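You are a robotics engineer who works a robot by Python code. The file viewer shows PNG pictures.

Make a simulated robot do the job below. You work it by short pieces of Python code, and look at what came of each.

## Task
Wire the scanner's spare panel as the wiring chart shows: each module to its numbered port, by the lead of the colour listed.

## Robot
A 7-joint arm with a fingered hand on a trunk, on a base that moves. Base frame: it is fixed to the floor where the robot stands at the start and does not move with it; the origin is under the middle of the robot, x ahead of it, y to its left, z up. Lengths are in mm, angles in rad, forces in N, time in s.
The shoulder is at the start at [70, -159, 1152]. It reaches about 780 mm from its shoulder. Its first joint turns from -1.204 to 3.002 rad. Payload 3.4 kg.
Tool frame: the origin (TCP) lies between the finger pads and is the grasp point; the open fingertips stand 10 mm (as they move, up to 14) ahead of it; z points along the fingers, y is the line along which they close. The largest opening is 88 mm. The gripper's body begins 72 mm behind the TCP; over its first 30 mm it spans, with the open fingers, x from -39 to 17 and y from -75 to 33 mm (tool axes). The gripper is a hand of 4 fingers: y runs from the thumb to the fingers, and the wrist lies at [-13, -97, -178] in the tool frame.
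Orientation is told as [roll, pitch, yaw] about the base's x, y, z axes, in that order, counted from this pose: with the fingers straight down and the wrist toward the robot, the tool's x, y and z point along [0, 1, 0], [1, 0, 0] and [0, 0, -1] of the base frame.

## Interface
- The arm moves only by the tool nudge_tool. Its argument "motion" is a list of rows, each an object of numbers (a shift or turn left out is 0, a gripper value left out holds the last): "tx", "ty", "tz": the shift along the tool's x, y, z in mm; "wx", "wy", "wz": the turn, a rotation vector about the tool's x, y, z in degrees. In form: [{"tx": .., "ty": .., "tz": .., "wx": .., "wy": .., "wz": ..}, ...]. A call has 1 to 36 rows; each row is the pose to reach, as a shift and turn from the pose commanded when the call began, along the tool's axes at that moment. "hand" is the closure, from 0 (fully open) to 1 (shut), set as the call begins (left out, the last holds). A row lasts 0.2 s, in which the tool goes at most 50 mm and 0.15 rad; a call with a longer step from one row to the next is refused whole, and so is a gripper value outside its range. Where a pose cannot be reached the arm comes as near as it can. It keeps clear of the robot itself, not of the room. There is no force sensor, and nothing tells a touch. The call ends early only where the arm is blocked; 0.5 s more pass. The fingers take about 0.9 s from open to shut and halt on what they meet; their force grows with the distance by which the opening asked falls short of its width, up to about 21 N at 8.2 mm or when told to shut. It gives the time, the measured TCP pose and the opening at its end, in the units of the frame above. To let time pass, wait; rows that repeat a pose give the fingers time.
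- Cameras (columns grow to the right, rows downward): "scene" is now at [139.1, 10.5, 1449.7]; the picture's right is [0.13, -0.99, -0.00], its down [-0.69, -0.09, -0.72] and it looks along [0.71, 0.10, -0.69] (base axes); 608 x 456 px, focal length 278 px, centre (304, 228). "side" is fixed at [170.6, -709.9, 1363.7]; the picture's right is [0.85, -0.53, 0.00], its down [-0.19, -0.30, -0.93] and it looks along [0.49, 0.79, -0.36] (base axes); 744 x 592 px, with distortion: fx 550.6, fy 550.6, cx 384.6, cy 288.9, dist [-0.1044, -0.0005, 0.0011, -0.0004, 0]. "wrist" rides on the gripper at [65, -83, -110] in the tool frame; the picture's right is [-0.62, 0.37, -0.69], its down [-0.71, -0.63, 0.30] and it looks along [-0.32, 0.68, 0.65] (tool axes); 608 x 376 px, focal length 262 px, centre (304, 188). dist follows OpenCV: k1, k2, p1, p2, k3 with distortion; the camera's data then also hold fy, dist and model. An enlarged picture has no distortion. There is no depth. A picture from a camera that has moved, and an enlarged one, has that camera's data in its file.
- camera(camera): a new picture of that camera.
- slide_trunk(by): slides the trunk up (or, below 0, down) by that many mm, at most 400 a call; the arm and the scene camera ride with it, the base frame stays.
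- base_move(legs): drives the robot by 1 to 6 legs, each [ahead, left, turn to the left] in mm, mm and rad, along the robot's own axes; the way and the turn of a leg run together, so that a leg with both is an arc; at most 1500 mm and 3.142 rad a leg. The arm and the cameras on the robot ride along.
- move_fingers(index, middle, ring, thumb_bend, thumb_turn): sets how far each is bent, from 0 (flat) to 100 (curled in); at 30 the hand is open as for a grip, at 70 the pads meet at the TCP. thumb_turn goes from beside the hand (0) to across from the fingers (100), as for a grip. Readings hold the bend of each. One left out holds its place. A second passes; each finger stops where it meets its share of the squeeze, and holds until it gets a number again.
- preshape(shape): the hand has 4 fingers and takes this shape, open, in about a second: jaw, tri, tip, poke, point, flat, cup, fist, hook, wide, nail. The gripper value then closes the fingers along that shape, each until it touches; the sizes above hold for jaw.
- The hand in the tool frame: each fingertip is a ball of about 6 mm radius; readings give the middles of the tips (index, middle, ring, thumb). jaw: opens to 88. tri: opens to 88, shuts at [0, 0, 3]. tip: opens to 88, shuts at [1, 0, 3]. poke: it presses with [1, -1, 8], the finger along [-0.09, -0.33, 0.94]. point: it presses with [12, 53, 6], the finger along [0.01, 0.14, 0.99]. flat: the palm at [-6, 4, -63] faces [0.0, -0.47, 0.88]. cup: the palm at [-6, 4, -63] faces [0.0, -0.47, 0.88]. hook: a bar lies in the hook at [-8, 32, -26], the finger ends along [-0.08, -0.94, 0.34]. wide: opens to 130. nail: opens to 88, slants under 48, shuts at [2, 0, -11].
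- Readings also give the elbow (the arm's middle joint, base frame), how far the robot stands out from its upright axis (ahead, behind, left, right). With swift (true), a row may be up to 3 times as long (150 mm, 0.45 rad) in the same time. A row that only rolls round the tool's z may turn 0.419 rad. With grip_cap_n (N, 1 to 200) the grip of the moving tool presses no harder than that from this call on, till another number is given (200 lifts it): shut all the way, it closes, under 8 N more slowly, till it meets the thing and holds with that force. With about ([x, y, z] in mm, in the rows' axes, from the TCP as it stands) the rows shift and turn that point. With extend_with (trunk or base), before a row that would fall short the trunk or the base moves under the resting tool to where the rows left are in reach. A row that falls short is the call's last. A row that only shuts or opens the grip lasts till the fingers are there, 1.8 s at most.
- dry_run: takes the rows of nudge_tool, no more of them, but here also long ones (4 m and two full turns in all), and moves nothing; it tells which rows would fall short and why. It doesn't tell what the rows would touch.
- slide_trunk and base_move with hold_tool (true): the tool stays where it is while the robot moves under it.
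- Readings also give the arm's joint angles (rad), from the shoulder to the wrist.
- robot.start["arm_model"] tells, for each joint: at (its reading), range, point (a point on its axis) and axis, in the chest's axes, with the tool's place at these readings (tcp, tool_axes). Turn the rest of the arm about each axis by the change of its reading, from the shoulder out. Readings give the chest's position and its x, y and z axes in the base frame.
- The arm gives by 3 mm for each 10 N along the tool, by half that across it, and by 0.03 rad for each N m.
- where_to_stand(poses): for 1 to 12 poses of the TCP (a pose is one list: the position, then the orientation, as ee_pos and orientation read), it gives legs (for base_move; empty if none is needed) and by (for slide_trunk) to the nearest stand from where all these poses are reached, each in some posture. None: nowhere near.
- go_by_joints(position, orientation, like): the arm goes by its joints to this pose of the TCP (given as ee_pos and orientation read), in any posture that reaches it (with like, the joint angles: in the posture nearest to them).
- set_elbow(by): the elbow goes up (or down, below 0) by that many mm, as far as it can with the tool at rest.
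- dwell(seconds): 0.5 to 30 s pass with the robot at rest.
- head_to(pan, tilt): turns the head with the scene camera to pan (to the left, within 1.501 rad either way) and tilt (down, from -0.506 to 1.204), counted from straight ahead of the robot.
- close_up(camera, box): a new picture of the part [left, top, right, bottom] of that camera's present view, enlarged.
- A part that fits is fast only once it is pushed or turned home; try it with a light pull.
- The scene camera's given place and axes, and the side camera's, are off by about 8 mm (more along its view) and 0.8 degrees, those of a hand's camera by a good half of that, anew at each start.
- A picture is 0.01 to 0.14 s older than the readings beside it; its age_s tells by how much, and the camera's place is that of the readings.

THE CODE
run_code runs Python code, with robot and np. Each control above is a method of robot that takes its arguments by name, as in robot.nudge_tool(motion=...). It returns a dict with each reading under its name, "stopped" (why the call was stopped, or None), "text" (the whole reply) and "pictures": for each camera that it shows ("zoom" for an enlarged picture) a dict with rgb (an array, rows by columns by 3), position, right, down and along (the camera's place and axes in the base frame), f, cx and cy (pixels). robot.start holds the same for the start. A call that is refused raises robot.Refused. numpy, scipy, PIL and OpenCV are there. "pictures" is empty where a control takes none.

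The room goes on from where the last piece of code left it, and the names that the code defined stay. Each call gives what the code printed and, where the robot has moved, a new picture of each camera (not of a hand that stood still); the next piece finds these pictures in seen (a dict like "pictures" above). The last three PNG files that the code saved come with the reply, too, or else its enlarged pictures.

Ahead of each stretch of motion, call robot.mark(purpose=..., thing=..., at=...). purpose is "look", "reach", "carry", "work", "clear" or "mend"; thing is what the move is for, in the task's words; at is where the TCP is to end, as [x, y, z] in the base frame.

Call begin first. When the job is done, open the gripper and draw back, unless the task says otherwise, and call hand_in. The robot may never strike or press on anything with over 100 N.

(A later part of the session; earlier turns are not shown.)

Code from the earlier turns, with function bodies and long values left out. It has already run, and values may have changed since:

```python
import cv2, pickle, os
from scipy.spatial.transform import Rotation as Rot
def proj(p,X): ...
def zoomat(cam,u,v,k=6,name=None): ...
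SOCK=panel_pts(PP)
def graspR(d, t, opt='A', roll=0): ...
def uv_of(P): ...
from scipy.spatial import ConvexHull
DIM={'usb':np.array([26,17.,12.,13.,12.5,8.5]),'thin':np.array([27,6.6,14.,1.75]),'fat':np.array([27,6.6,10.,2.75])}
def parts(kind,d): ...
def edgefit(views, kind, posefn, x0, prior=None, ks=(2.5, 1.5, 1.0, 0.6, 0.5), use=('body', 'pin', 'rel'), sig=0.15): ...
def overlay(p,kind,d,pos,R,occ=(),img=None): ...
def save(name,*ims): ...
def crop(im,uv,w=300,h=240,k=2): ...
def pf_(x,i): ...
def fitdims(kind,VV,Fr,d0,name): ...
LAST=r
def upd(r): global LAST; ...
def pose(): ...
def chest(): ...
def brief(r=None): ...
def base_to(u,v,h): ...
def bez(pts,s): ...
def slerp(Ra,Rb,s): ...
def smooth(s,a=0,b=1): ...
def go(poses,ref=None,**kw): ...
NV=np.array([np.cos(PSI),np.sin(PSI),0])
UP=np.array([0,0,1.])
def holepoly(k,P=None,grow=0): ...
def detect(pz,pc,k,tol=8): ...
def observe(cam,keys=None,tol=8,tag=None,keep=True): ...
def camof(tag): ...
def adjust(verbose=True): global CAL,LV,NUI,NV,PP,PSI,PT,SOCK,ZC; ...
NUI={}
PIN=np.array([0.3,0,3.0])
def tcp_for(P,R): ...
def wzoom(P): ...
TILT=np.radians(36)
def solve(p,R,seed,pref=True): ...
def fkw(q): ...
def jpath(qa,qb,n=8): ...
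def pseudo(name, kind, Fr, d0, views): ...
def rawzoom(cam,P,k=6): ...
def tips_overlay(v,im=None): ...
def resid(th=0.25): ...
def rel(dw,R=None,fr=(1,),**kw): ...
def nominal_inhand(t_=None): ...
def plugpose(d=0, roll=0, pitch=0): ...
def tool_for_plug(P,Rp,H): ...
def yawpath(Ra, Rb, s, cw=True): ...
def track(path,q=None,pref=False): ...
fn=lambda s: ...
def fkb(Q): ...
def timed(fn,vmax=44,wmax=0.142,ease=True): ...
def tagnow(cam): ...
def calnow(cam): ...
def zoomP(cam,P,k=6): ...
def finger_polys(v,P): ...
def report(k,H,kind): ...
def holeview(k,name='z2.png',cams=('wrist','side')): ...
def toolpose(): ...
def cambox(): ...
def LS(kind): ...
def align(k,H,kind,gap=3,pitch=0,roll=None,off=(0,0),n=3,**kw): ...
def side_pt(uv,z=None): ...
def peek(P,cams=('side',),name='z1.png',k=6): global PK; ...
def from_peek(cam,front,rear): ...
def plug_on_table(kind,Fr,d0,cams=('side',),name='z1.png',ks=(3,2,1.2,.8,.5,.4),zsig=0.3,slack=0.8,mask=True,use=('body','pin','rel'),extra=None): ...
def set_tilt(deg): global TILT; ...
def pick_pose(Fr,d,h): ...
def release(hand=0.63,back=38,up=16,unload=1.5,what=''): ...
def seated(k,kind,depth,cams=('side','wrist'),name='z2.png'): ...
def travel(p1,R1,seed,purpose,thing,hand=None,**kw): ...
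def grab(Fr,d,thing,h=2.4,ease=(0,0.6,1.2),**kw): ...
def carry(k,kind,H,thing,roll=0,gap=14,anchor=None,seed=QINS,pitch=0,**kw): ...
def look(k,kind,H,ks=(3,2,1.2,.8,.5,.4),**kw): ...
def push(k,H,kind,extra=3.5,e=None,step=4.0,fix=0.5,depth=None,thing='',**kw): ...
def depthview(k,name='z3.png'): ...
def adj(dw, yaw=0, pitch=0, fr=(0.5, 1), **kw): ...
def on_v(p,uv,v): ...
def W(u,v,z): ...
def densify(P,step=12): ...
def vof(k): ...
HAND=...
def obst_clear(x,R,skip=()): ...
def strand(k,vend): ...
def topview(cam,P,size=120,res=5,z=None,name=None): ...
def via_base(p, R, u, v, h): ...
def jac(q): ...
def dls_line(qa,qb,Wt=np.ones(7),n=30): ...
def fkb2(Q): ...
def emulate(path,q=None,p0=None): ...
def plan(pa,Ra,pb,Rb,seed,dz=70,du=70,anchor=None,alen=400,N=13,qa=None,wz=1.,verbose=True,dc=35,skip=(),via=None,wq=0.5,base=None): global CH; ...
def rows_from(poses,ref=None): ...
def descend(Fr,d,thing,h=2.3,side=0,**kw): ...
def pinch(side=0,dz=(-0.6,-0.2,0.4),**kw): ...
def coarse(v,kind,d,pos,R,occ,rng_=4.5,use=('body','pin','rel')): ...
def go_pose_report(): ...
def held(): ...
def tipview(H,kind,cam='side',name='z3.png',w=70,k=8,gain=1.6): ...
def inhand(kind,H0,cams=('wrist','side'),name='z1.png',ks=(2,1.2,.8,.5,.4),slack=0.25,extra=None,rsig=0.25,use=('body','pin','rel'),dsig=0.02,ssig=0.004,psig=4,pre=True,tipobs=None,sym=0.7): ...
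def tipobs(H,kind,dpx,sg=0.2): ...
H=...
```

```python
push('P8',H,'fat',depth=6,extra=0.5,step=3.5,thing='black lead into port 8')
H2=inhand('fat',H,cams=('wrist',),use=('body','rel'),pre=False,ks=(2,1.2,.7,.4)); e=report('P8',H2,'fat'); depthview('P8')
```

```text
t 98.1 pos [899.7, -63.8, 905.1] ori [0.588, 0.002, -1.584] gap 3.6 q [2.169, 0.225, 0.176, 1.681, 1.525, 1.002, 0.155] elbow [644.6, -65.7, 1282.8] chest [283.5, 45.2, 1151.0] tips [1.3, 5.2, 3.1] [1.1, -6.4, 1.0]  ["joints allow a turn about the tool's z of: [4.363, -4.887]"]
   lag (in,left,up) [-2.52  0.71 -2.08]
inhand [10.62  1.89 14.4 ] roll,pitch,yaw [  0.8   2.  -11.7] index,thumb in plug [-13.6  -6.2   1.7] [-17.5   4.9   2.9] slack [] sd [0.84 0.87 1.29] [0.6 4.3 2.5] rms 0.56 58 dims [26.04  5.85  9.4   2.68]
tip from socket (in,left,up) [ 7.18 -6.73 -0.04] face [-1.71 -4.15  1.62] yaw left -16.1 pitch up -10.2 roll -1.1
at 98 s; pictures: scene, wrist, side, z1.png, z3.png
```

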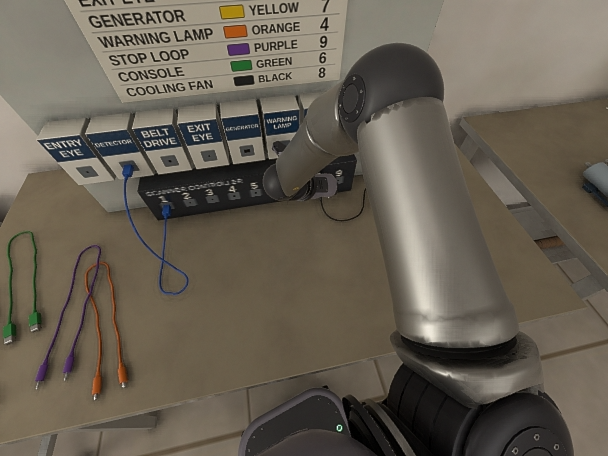

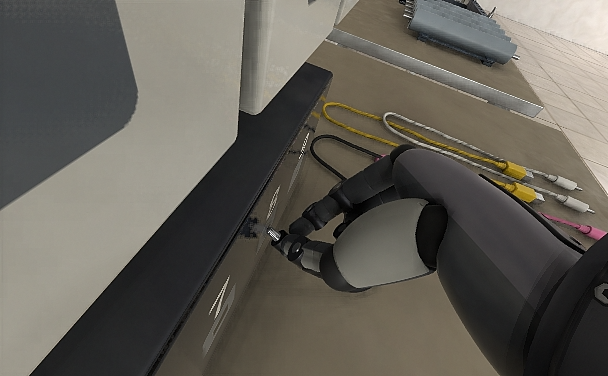

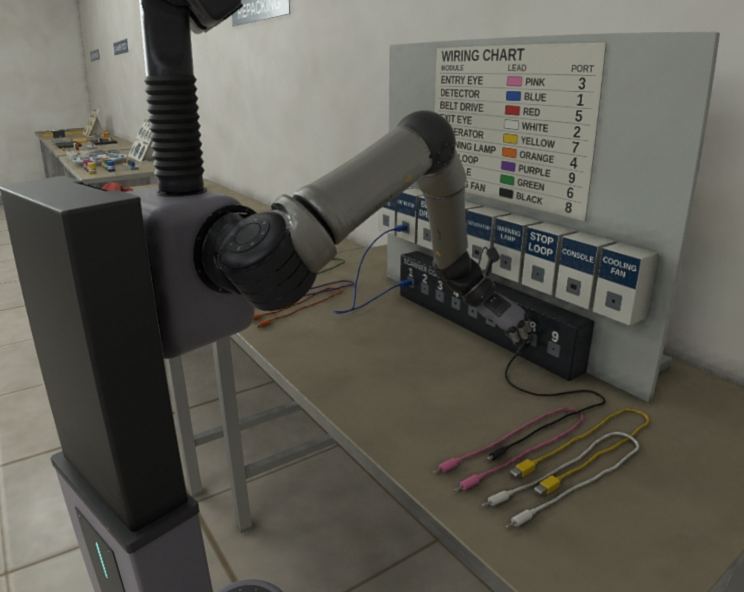

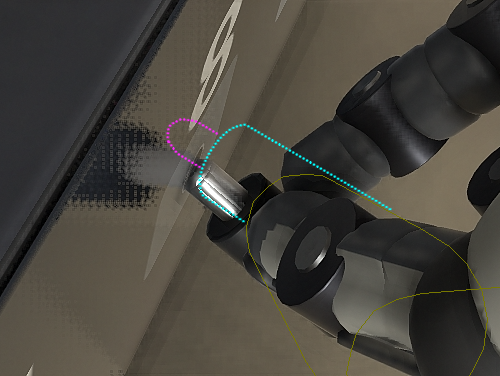

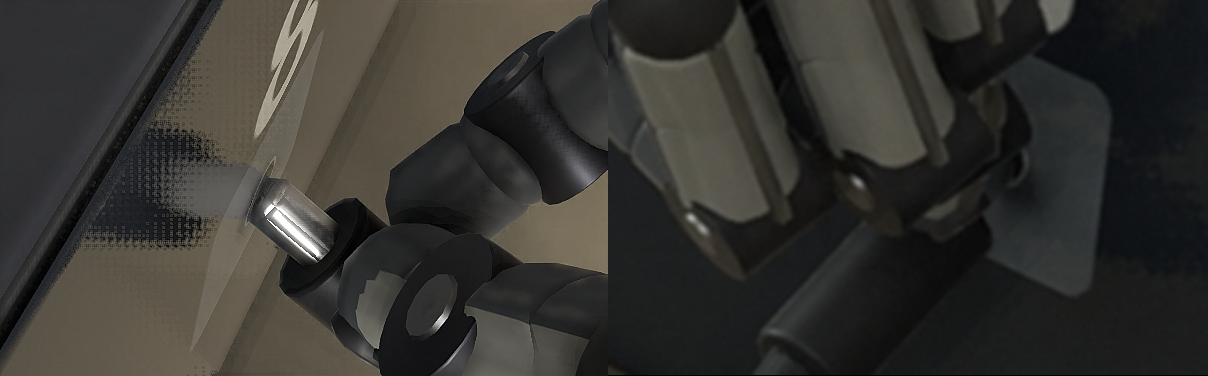

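```python
def freefit(kind,pos,Rp,cams=('side','wrist'),name='z1.png',ks=(3,2,1.2,.8,.5),use=('body','pin','rel'),slack=1.0,mask=True,psig=3,rsig=.2):
    V=[zoomP(c_,pos-10*Rp[:,0],6 if c_!='wrist' else 4) for c_ in cams]; V=[(v,finger_polys(v,pos) if mask else []) for v in V]; n=len(V)
    def pf_(x,i): return pos+x[:3]+([0,0,0] if i==0 else x[5+2*(i-1)]*V[i][0]['right']+x[6+2*(i-1)]*V[i][0]['down']),Rp@Rot.from_rotvec([0,x[3],x[4]]).as_matrix(),DIM[kind]
    x,sd,rms,m=edgefit(V,kind,pf_,np.zeros(5+2*(n-1)),prior=lambda x:np.r_[x[:3]/psig,x[3:5]/rsig,x[5:]/slack],ks=ks,use=use)
    P,Rr,_=pf_(x,0); dv=plugpose().T@Rr[:,0]; print('front',uv_of(P).round(1),P[2].round(1),'yaw %.1f pitch %.1f'%(np.degrees(np.arctan2(dv[1],dv[0])),np.degrees(np.arcsin(dv[2]))),'slack',x[5:].round(2),'rms %.2f'%rms,m)
    ims=[]
    for i,(v,oc) in enumerate(V):
        a_,b_,dd=pf_(x,i); im=overlay(v,kind,dd,a_,b_,occ=oc); ims.append(im if cams[i]=='wrist' else crop(im,proj(v,P-12*Rr[:,0]),200,150,2.5))
    save(name,*ims); return P,Rr
Rp=plugpose(0,0,-np.radians(33)); Pd,Rd=freefit('fat',SOCK['P8']+NV*0.8-9.4*Rp[:,0]-UP*.5,Rp)
print((Pd+9.4*Rd[:,0]-SOCK['P8'])@plugpose()); p,R=toolpose(); print([Rd.T@(p+R@np.array(LAST['fingertips'][i])-Pd) for i in (0,3)])
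peek(SOCK['P8']-NV*50-UP*20,('side',),name='z2.png',k=4)
```

```text
front [  -8.3 -162.8] 894.8 yaw -2.8 pitch 32.5 slack [0.48 0.77] rms 0.54 87
[-0.339 -1.19   1.038]
[array([-0.955, -5.64 , 12.44 ]), array([-0.942,  6.037, 14.065])]
at 98 s; pictures: z1.png, z2.png
```

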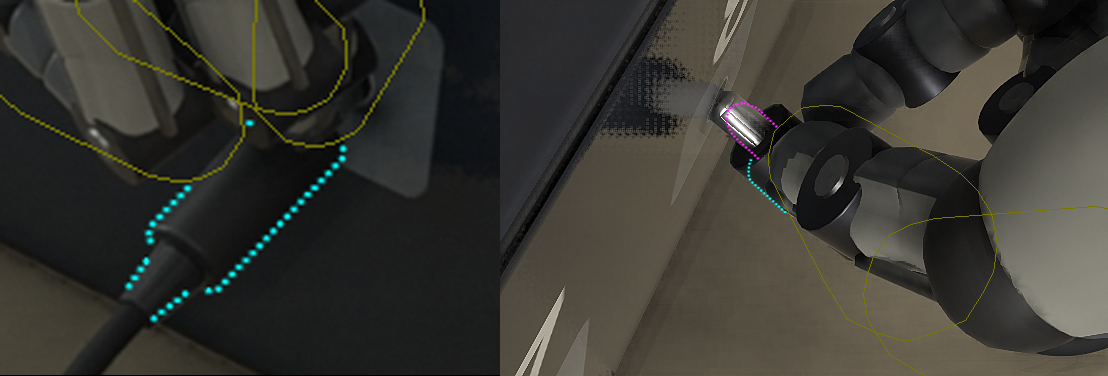

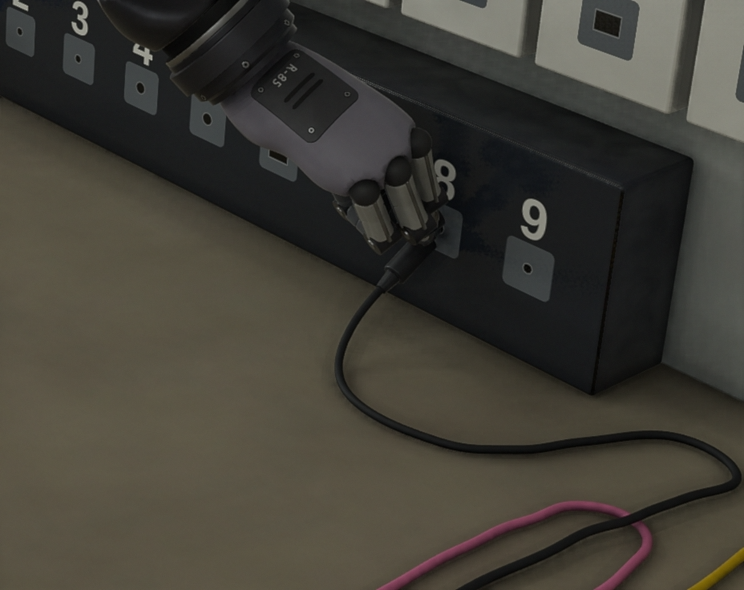

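```python
set_tilt(39)
tipP=SOCK['P8']+NV*0.8; Pd=tipP-9.4*Rd[:,0]
Rd=plugpose(np.radians(-2.8),0,-np.radians(32.5)); Rg=Rd@graspR(0,TILT,'B'); G=Pd-16.5*Rd[:,0]
p0,R0=toolpose(); p1=tcp_for(G+Rd[:,2]*15,Rg)
path=timed(lambda s:(bez([p0,p0+UP*4-NV*6,p1+Rd[:,2]*5,p1],s),slerp(R0,Rg,s)),vmax=12,wmax=0.12)
d=robot.dry_run(motion=rows_from(path+[(tcp_for(G,Rg),Rg)],(p0,R0))); print(len(path),d['text'])
X=tcp_for(G,Rg)+HAND[:,:3]@Rg.T; print('lowest',(X[:,2]-HAND[:,3]).min()-(ZC-5.8))
if 'every row' in d['text']:
    robot.mark(purpose='mend',thing='black lead, plug hanging at port 8',at=p1.tolist())
    go(path,ref=(p0,R0),hand=0.73,grip_cap_n=12)
    g=observe('wrist',tol=5); adjust(False); print(NUI.get(tagnow('wrist')))
    Pd2,Rd2=freefit('fat',Pd,Rd,cams=('wrist','side'),slack=0.3); print((Pd2+9.4*Rd2[:,0]-SOCK['P8'])@plugpose())
```

```text
9 every row is in reach
fingertips at the last pose, as now bent (base frame): [[896.0, -68.0, 885.0], [849.0, -60.0, 892.0], [838.0, -58.0, 881.0], [895.0, -56.0, 885.0]]
lowest 14.068134313825794
t 100.5 pos [885.8, -61.9, 897.6] ori [1.248, 0.005, -1.558] gap 19.1 q [1.953, 0.035, 0.072, 1.831, 0.995, 1.311, 1.223] elbow [655.2, -11.1, 1230.5] chest [283.5, 45.3, 1151.0] tips [0.3, 17.6, 3.3] [0.0, -19.5, 3.2]  ["joints allow a turn about the tool's z of: [2.618, -2.269]"]
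   err [-0.52  2.43 -0.62] [ 0.29 -0.   -0.01]
wrist100.5 saw ['P7', 'P9']
[ 0.308  0.377  0.664 -0.    -0.    -0.001]
front [  -7.7 -161.6] 894.8 yaw 2.5 pitch 34.1 slack [0.16 0.03] rms 0.71 122
[0.186 0.72  1.236]
at 100 s; pictures: scene, wrist, side, z1.png
```

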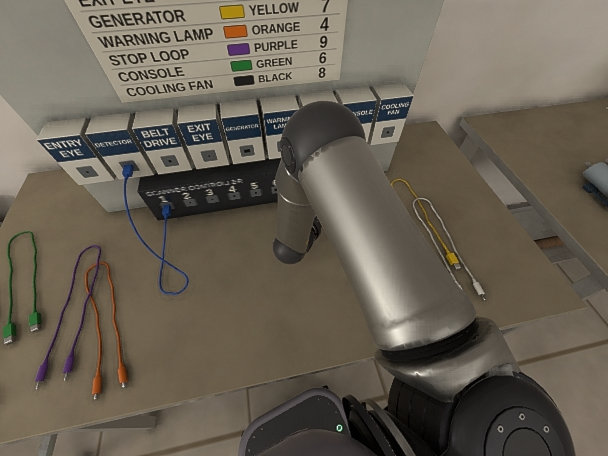

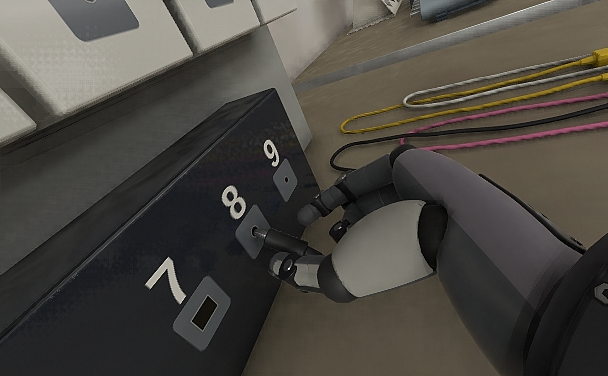

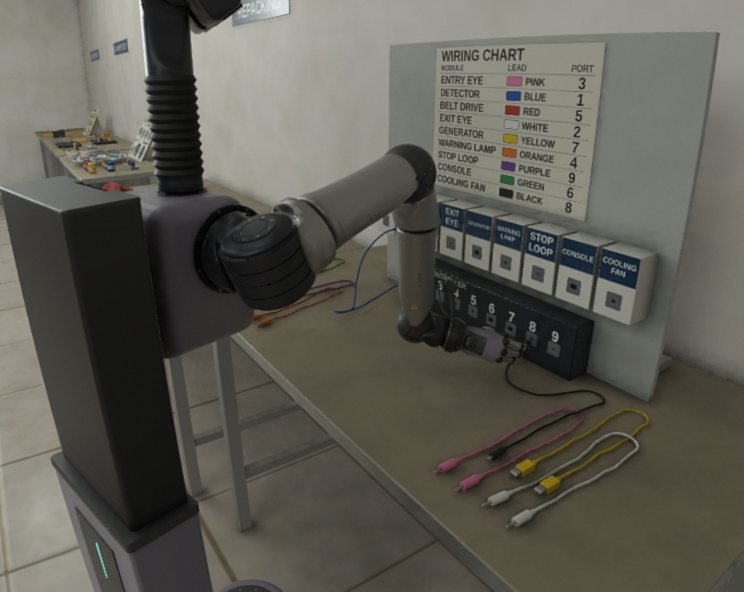

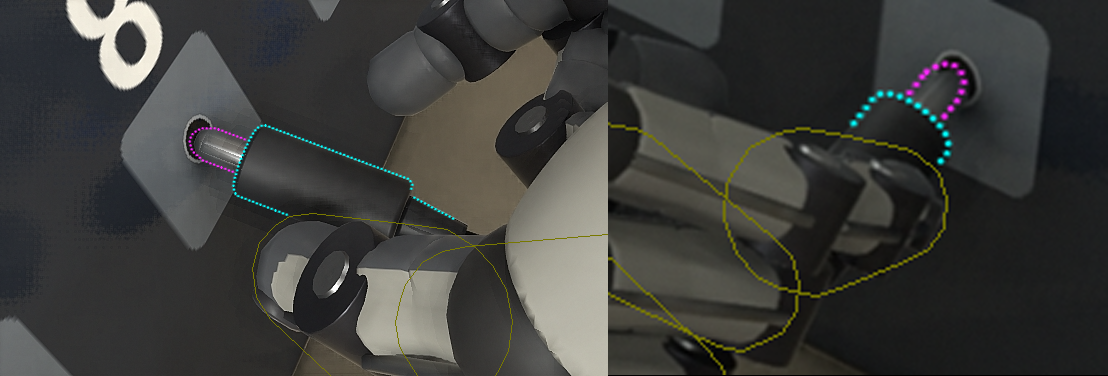

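```python
Rg=Rd2@graspR(0,TILT,'B'); Rg=plugpose(np.radians(1.5),0,-np.radians(33.5))@graspR(0,TILT,'B'); G=Pd2-17*Rd2[:,0]
PINC=np.array([0.7,-0.5,2.6])
p0,R0=toolpose(); p1=G-Rg@PINC
go([(p0+(p1-p0)*s,slerp(R0,Rg,min(1,s*1.5))) for s in (.4,.8,1)],ref=(p0,R0))
g=observe('wrist',tol=5); adjust(False)
Pd3,Rd3=freefit('fat',Pd2,Rd2,cams=('wrist','side'),slack=0.3,ks=(2,1.2,.8,.5),psig=1); p,R=toolpose(); print('pinch in plug',Rd3.T@(p+R@PINC-Pd3),(Pd3+9.4*Rd3[:,0]-SOCK['P8'])@plugpose())
```

```text
t 101.4 pos [895.3, -63.3, 886.1] ori [1.268, -0.006, -1.481] gap 19.1 q [1.901, 0.038, 0.03, 1.799, 0.89, 1.299, 1.272] elbow [658.9, -11.3, 1216.9] chest [283.6, 45.3, 1151.0] tips [0.3, 17.6, 3.3] [0.0, -19.5, 3.2]  ["joints allow a turn about the tool's z of: [2.618, -2.793]"]
   err [1.22 2.93 0.68] [-0.33 -0.18  0.09]
wrist101.4 saw ['P7', 'P9']
front [  -7.6 -161.8] 894.4 yaw -0.3 pitch 30.4 slack [ 0.08 -0.02] rms 0.63 173
pinch in plug [-17.284   0.161  -1.128] [0.567 0.106 0.271]
at 101 s; pictures: scene, wrist, side, z1.png
```

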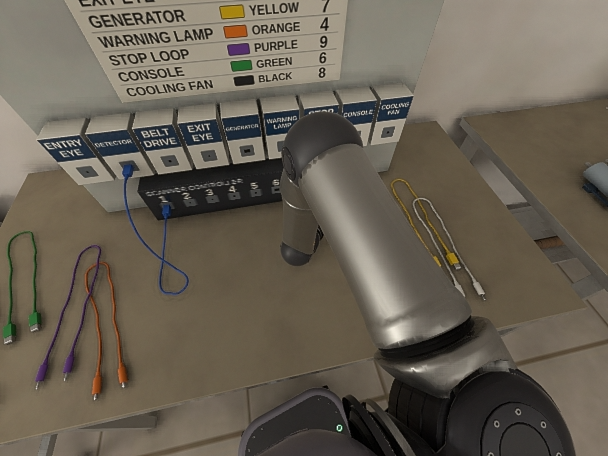

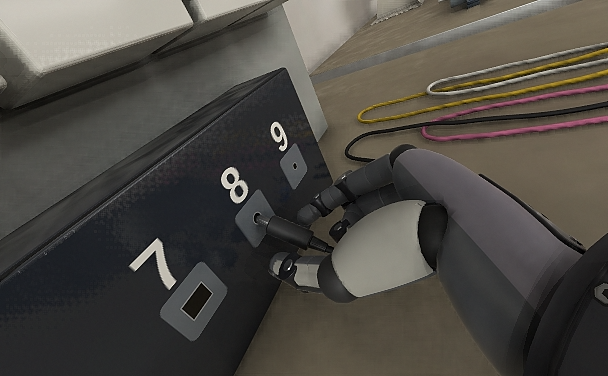

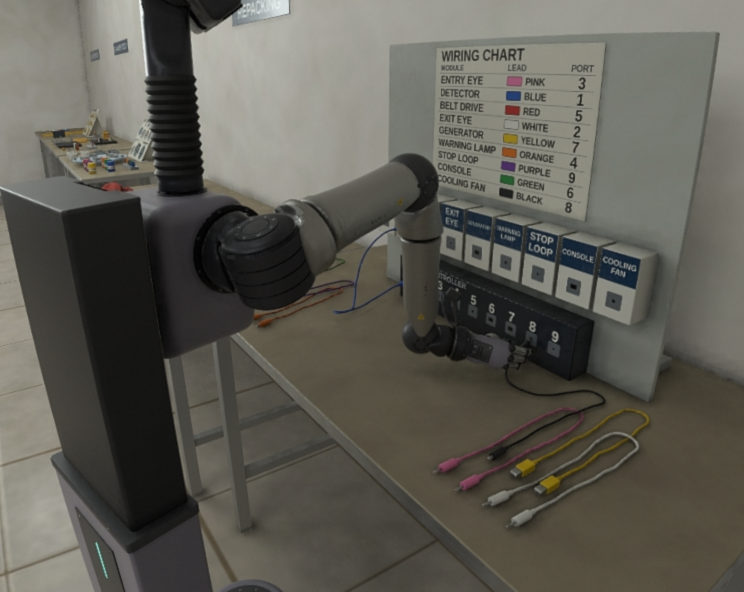

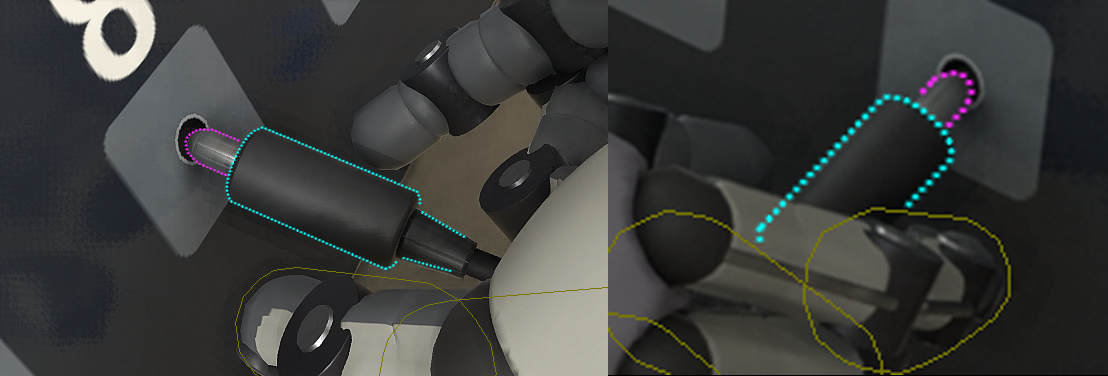

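```python
import inspect, time
print(LAST['text'])
save('z1.png',robot.camera(camera='scene')['pictures']['scene']['rgb'],robot.camera(camera='wrist')['pictures']['wrist']['rgb'])
save('z2.png',robot.camera(camera='side')['pictures']['side']['rgb'])
holeview('P8',name='z3.png')
```

```text
t: 101.4
ee_pos: [895.3, -63.3, 886.1]
orientation: [1.268, -0.006, -1.481]
finger_gap: 19.1
shape: tip
bend: [58.0, 93.0, 95.0, 61.0, 100.0]
fingertips: [[0.3, 17.6, 3.3], [-7.3, -3.5, -40.5], [-20.6, -6.3, -46.5], [0.0, -19.5, 3.2]]
joint angles: [1.901, 0.038, 0.03, 1.799, 0.89, 1.299, 1.272]
elbow: [658.9, -11.3, 1216.9]
joints allow a turn about the tool's z of: [2.618, -2.793]
trunk travel left (down, up): [-774.0, 66.0]
robot x, y, heading: [279.9, 47.6, 0.309]
stands out: [569.0, 250.0, 264.0, 325.0]
chest position: [283.6, 45.3, 1151.0]
chest axes: [[0.9525, 0.3046, -0.0009], [-0.3046, 0.9525, 0.0009], [0.0011, -0.0006, 1.0]]
head pan, tilt: [-0.45, 0.951]
at 101 s; pictures: z1.png, z2.png, z3.png
```

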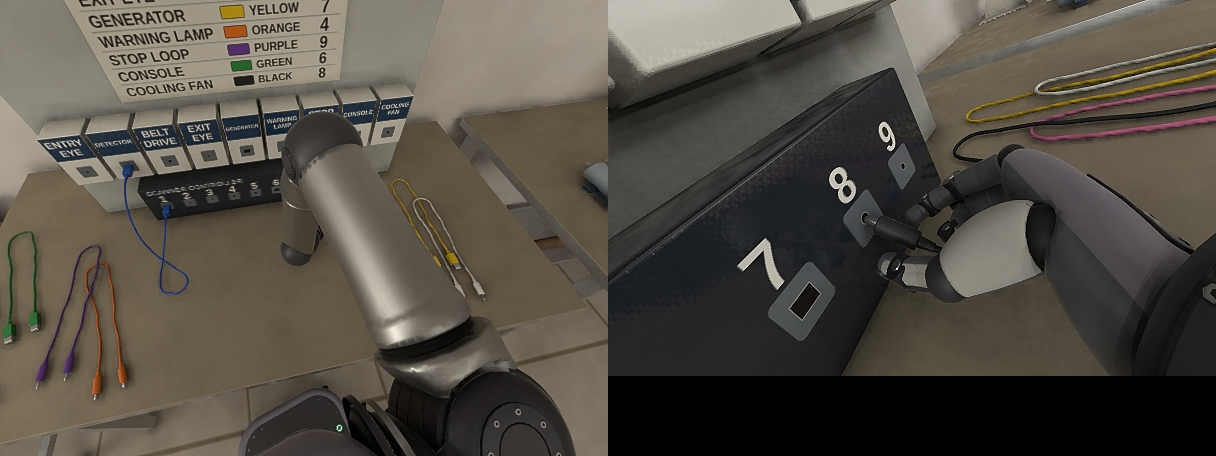

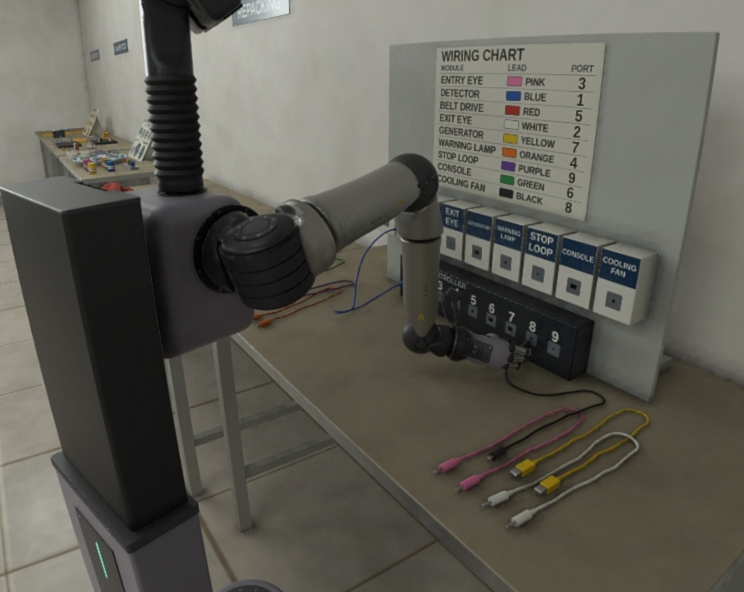

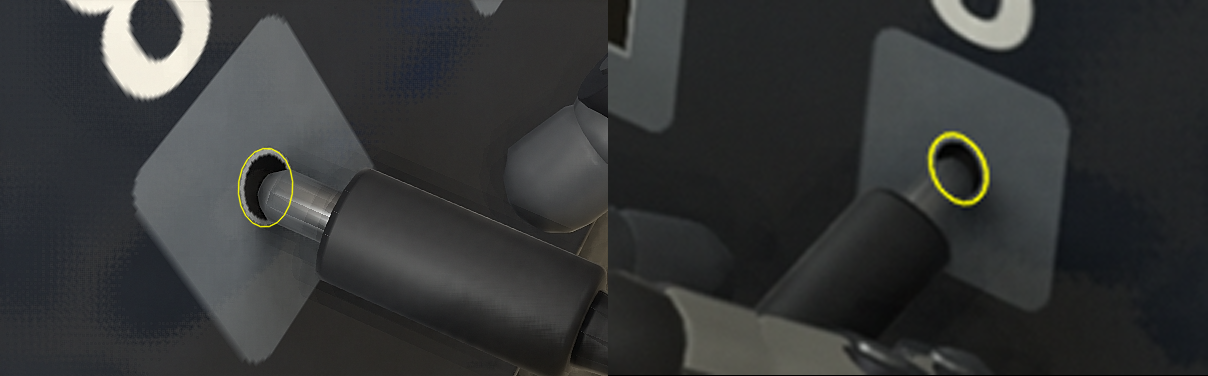

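```python
p0,R0=toolpose()
print('PIN',PIN, 'pinch in plug', (Rd3.T@(p0+R0@PIN-Pd3)).round(2))
robot.mark(purpose='mend',thing='black lead, plug in the mouth of port 8',at=(p0+Rd3[:,2]*1.0).tolist())
rel(Rd3[:,2]*1.0,fr=(1,1,1),hand=1.0,grip_cap_n=12)
p,R=toolpose()
H=(R.T@(Pd3-p),R.T@Rd3)
H=look('P8','fat',H)
```

```text
PIN [0.3 0.  3. ] pinch in plug [-17.3   -0.32  -1.71]
t 103.1 pos [894.3, -67.8, 885.2] ori [1.264, -0.004, -1.489] gap 6.1 q [1.904, 0.04, 0.028, 1.805, 0.892, 1.297, 1.272] elbow [662.2, -10.8, 1214.8] chest [281.9, 43.8, 1151.3] tips [8.6, 7.2, 4.3] [1.1, -10.0, 1.8]  ["joints allow a turn about the tool's z of: [2.618, -2.793]"]
wrist103.1 saw ['P7', 'P9']
nuisance [0.28 0.21 0.51] [ 0.1 -0.3 -0.9]
inhand [16.07 -2.98 13.85] roll,pitch,yaw [-1.9 14.1  1.9] index,thumb in plug [-12.4  -9.8  -0.6] [-18.4   7.7  -4.5] slack [ 0.07 -0.26] sd [0.1  0.14 0.2 ] [0.6 0.3 0.2] rms 0.69 144 dims [26.08  5.87  9.42  2.69]
tip from socket (in,left,up) [0.8  0.36 0.46] face [-8.07 -0.08 -2.65] yaw left 2.8 pitch up 19.3 roll -2.7
at 111 s; pictures: scene, wrist, side, z1.png, z2.png
```

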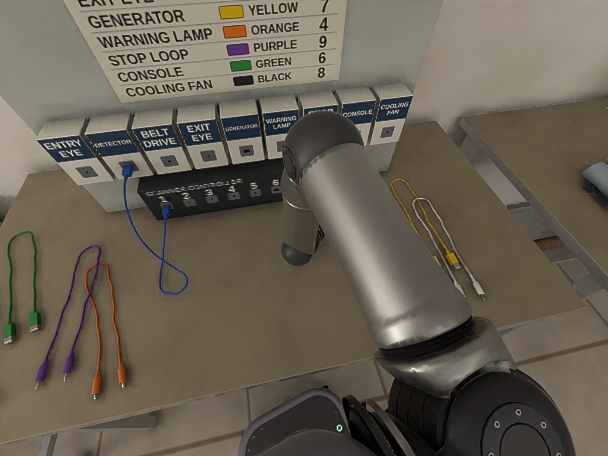

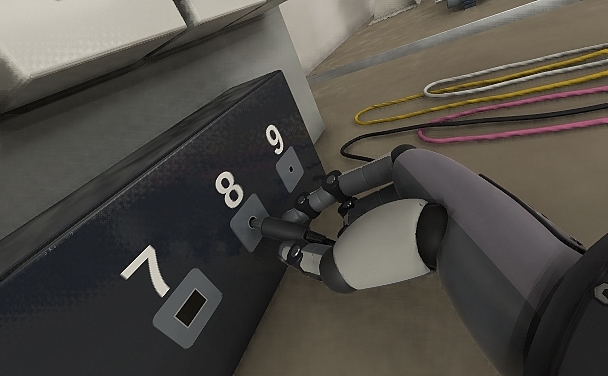

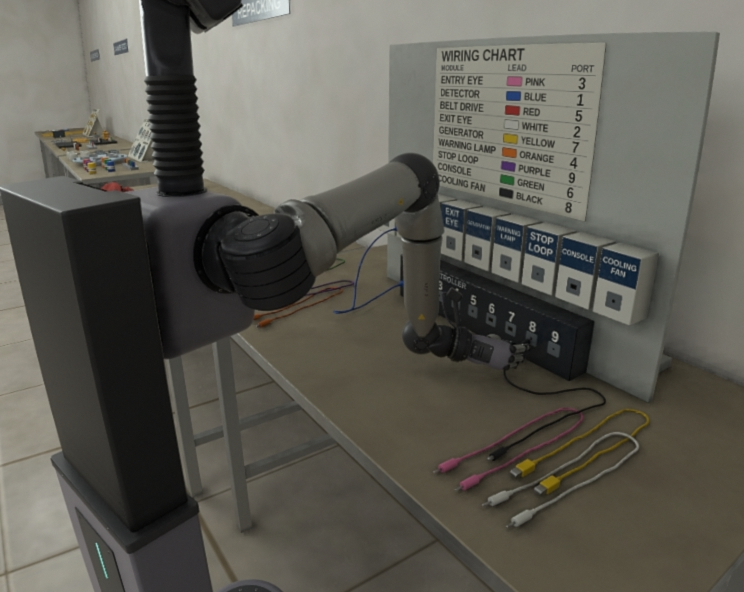

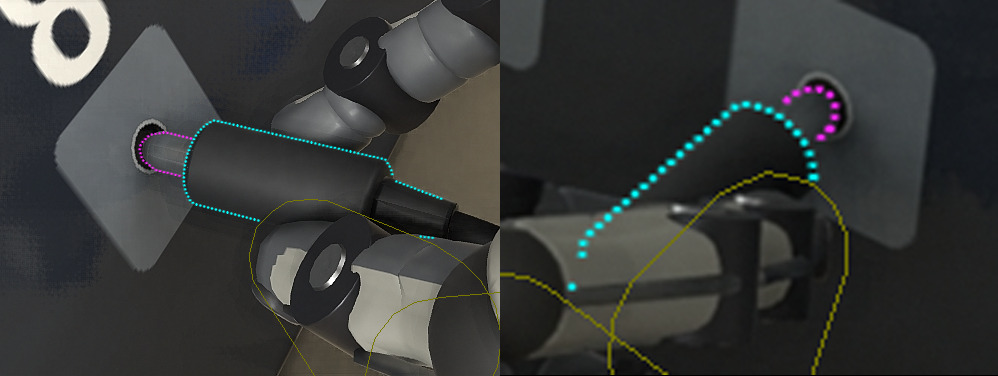

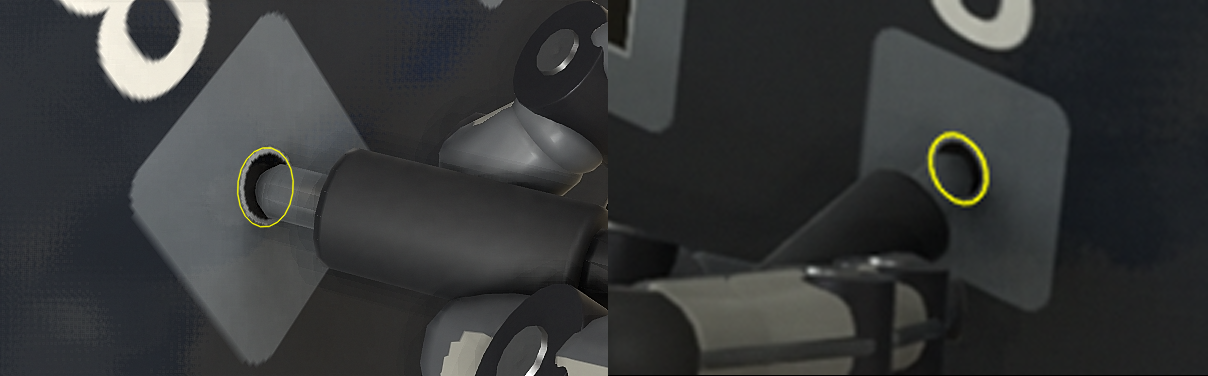

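```python
c=robot.camera(camera='wrist'); print(c['text'])
w1=zoomat('wrist',285,232,5); s1=zoomP('side',SOCK['P8']-NV*18,6)
save('z1.png',np.clip(w1['rgb'].astype(float)*1.6,0,255).astype(np.uint8),np.clip(crop(s1['rgb'],proj(s1,SOCK['P8']-NV*18),250,156,2.4).astype(float)*1.8,0,255).astype(np.uint8))
```

```text
taken
at 115 s; pictures: z1.png
```

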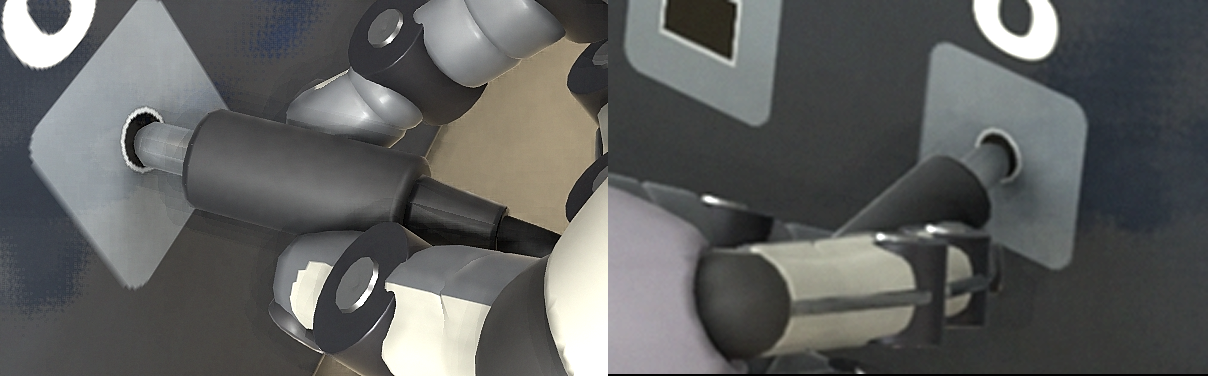

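```python
r=upd(robot.dwell(seconds=0.5)); brief(); print(r['bend'])
H=look('P8','fat',H)
```

```text
t 119.3 pos [894.3, -67.4, 885.6] ori [1.265, -0.004, -1.489] gap 6.1 q [1.904, 0.04, 0.028, 1.805, 0.894, 1.299, 1.274] elbow [662.2, -10.8, 1214.8] chest [281.8, 43.9, 1151.3] tips [8.6, 7.2, 4.3] [-1.2, -9.2, 2.2]  
[68.0, 100.0, 100.0, 67.0, 100.0]
wrist119.3 saw ['P7', 'P9']
nuisance [0.22 0.19 0.49] [ 0.  -0.3 -0.8]
inhand [15.97 -2.92 13.59] roll,pitch,yaw [-2.1 15.5  0.8] index,thumb in plug [-11.9 -10.   -1. ] [-19.2   6.7  -7.1] slack [-0.01 -0.14] sd [0.09 0.14 0.2 ] [0.6 0.3 0.2] rms 0.67 145 dims [26.08  5.87  9.42  2.69]
tip from socket (in,left,up) [0.94 0.33 0.32] face [-8.    0.07 -2.58] yaw left 1.7 pitch up 17.9 roll -2.5
at 127 s; pictures: scene, wrist, side, z1.png, z2.png
```

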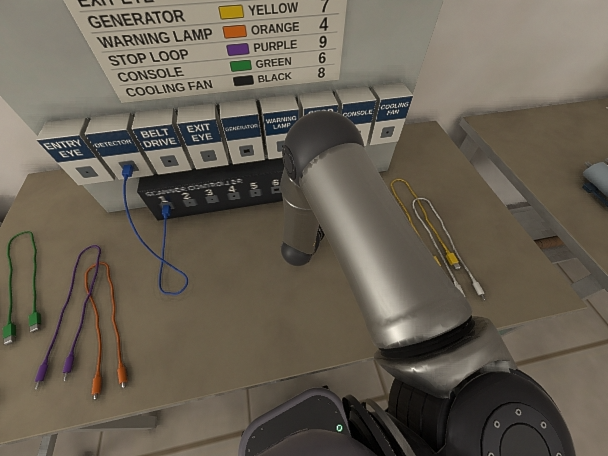

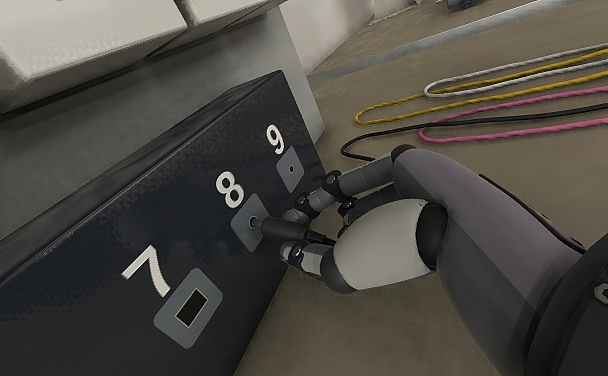

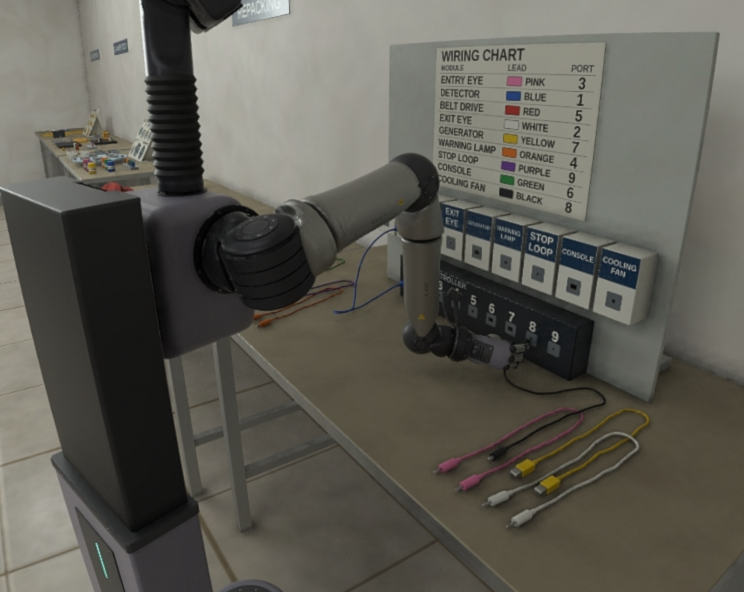

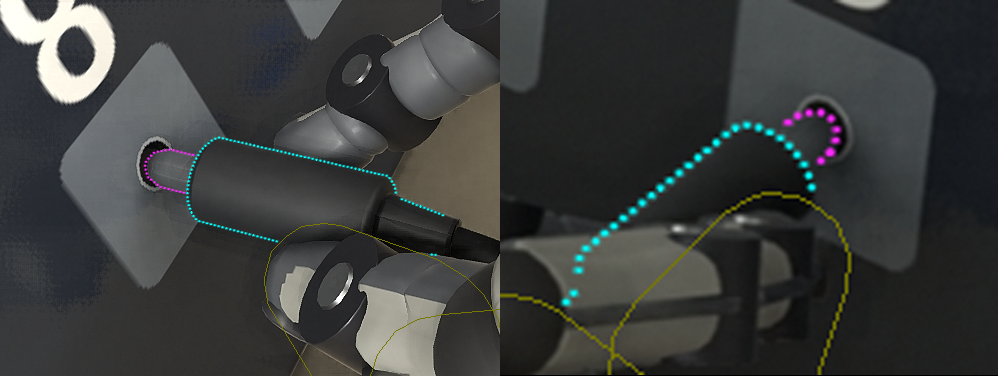

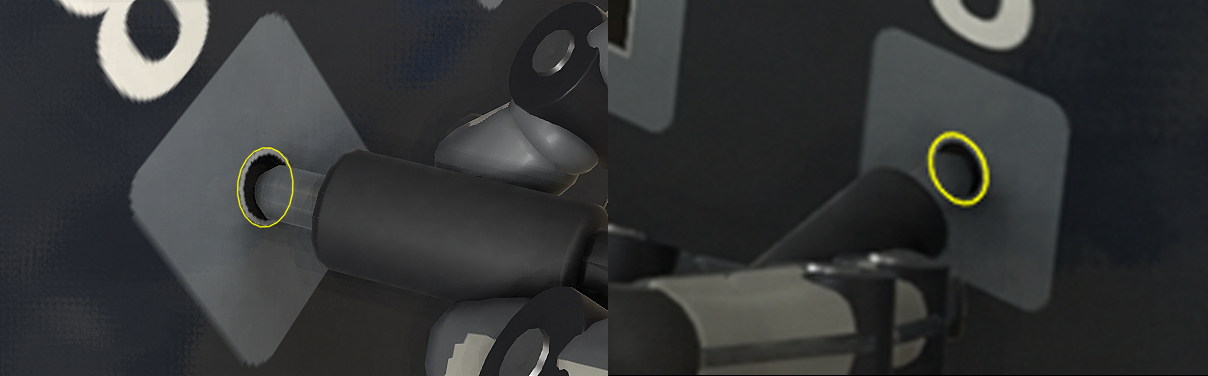

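```python
k='P8'; kind='fat'
p0,R0=toolpose(); B=plugpose(); Rp0=R0@H[1]; yv=B.T@Rp0[:,1]
Rp=plugpose(0,np.arctan2(yv[2],yv[1]),np.radians(0.5)); R1=Rp@H[1].T
th=H[0]+LS(kind)*H[1][:,0]; t0_=p0+R0@th; e=B.T@(t0_-SOCK[k]); print(e)
path=[]
for s in (.25,.6,.9,1):
    R=slerp(R0,R1,s); path.append((t0_+B@np.array([0,-e[1]*s*.7,-e[2]*s*.7])-R@th,R))
for x in (1.5,3.2,5.0):
    path.append((t0_+B@np.array([x,-e[1]*.7,-e[2]*.7])-R1@th,R1))
robot.mark(purpose='work',thing='black lead, plug into port 8',at=path[-1][0].tolist())
go(path,ref=(p0,R0))
H=look('P8','fat',H,use=('body','rel'))
```

```text
[1.055 0.335 0.424]
t 132.9 pos [894.4, -66.7, 896.2] ori [0.945, -0.006, -1.514] gap 6.1 q [2.089, 0.093, 0.063, 1.841, 1.091, 1.044, 0.852] elbow [649.1, -29.0, 1264.7] chest [281.6, 44.5, 1151.2] tips [9.0, 6.7, 4.1] [-0.7, -8.5, 2.8]  ["joints allow a turn about the tool's z of: [3.142, -3.142]"]
   err [-0.31  1.25  1.98] [-0.07 -0.1   0.23]
wrist132.9 saw ['P7', 'P8', 'P9']
nuisance [0.78 0.69 0.45] [-0.3  1.  -0.6]
inhand [16.17 -4.14 12.37] roll,pitch,yaw [-1.2 10.5  7.2] index,thumb in plug [-12.2  -9.4  -0.4] [-17.5   6.8  -6.4] slack [ 0.66 -0.72] sd [0.15 0.19 0.25] [0.6 0.6 0.5] rms 0.71 105 dims [26.    5.84  9.39  2.67]
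tip from socket (in,left,up) [2.94 2.03 2.59] face [-6.38  0.96  1.89] yaw left 6.6 pitch up 4.2 roll -2.7
at 133 s; pictures: scene, wrist, side, z1.png, z2.png
```

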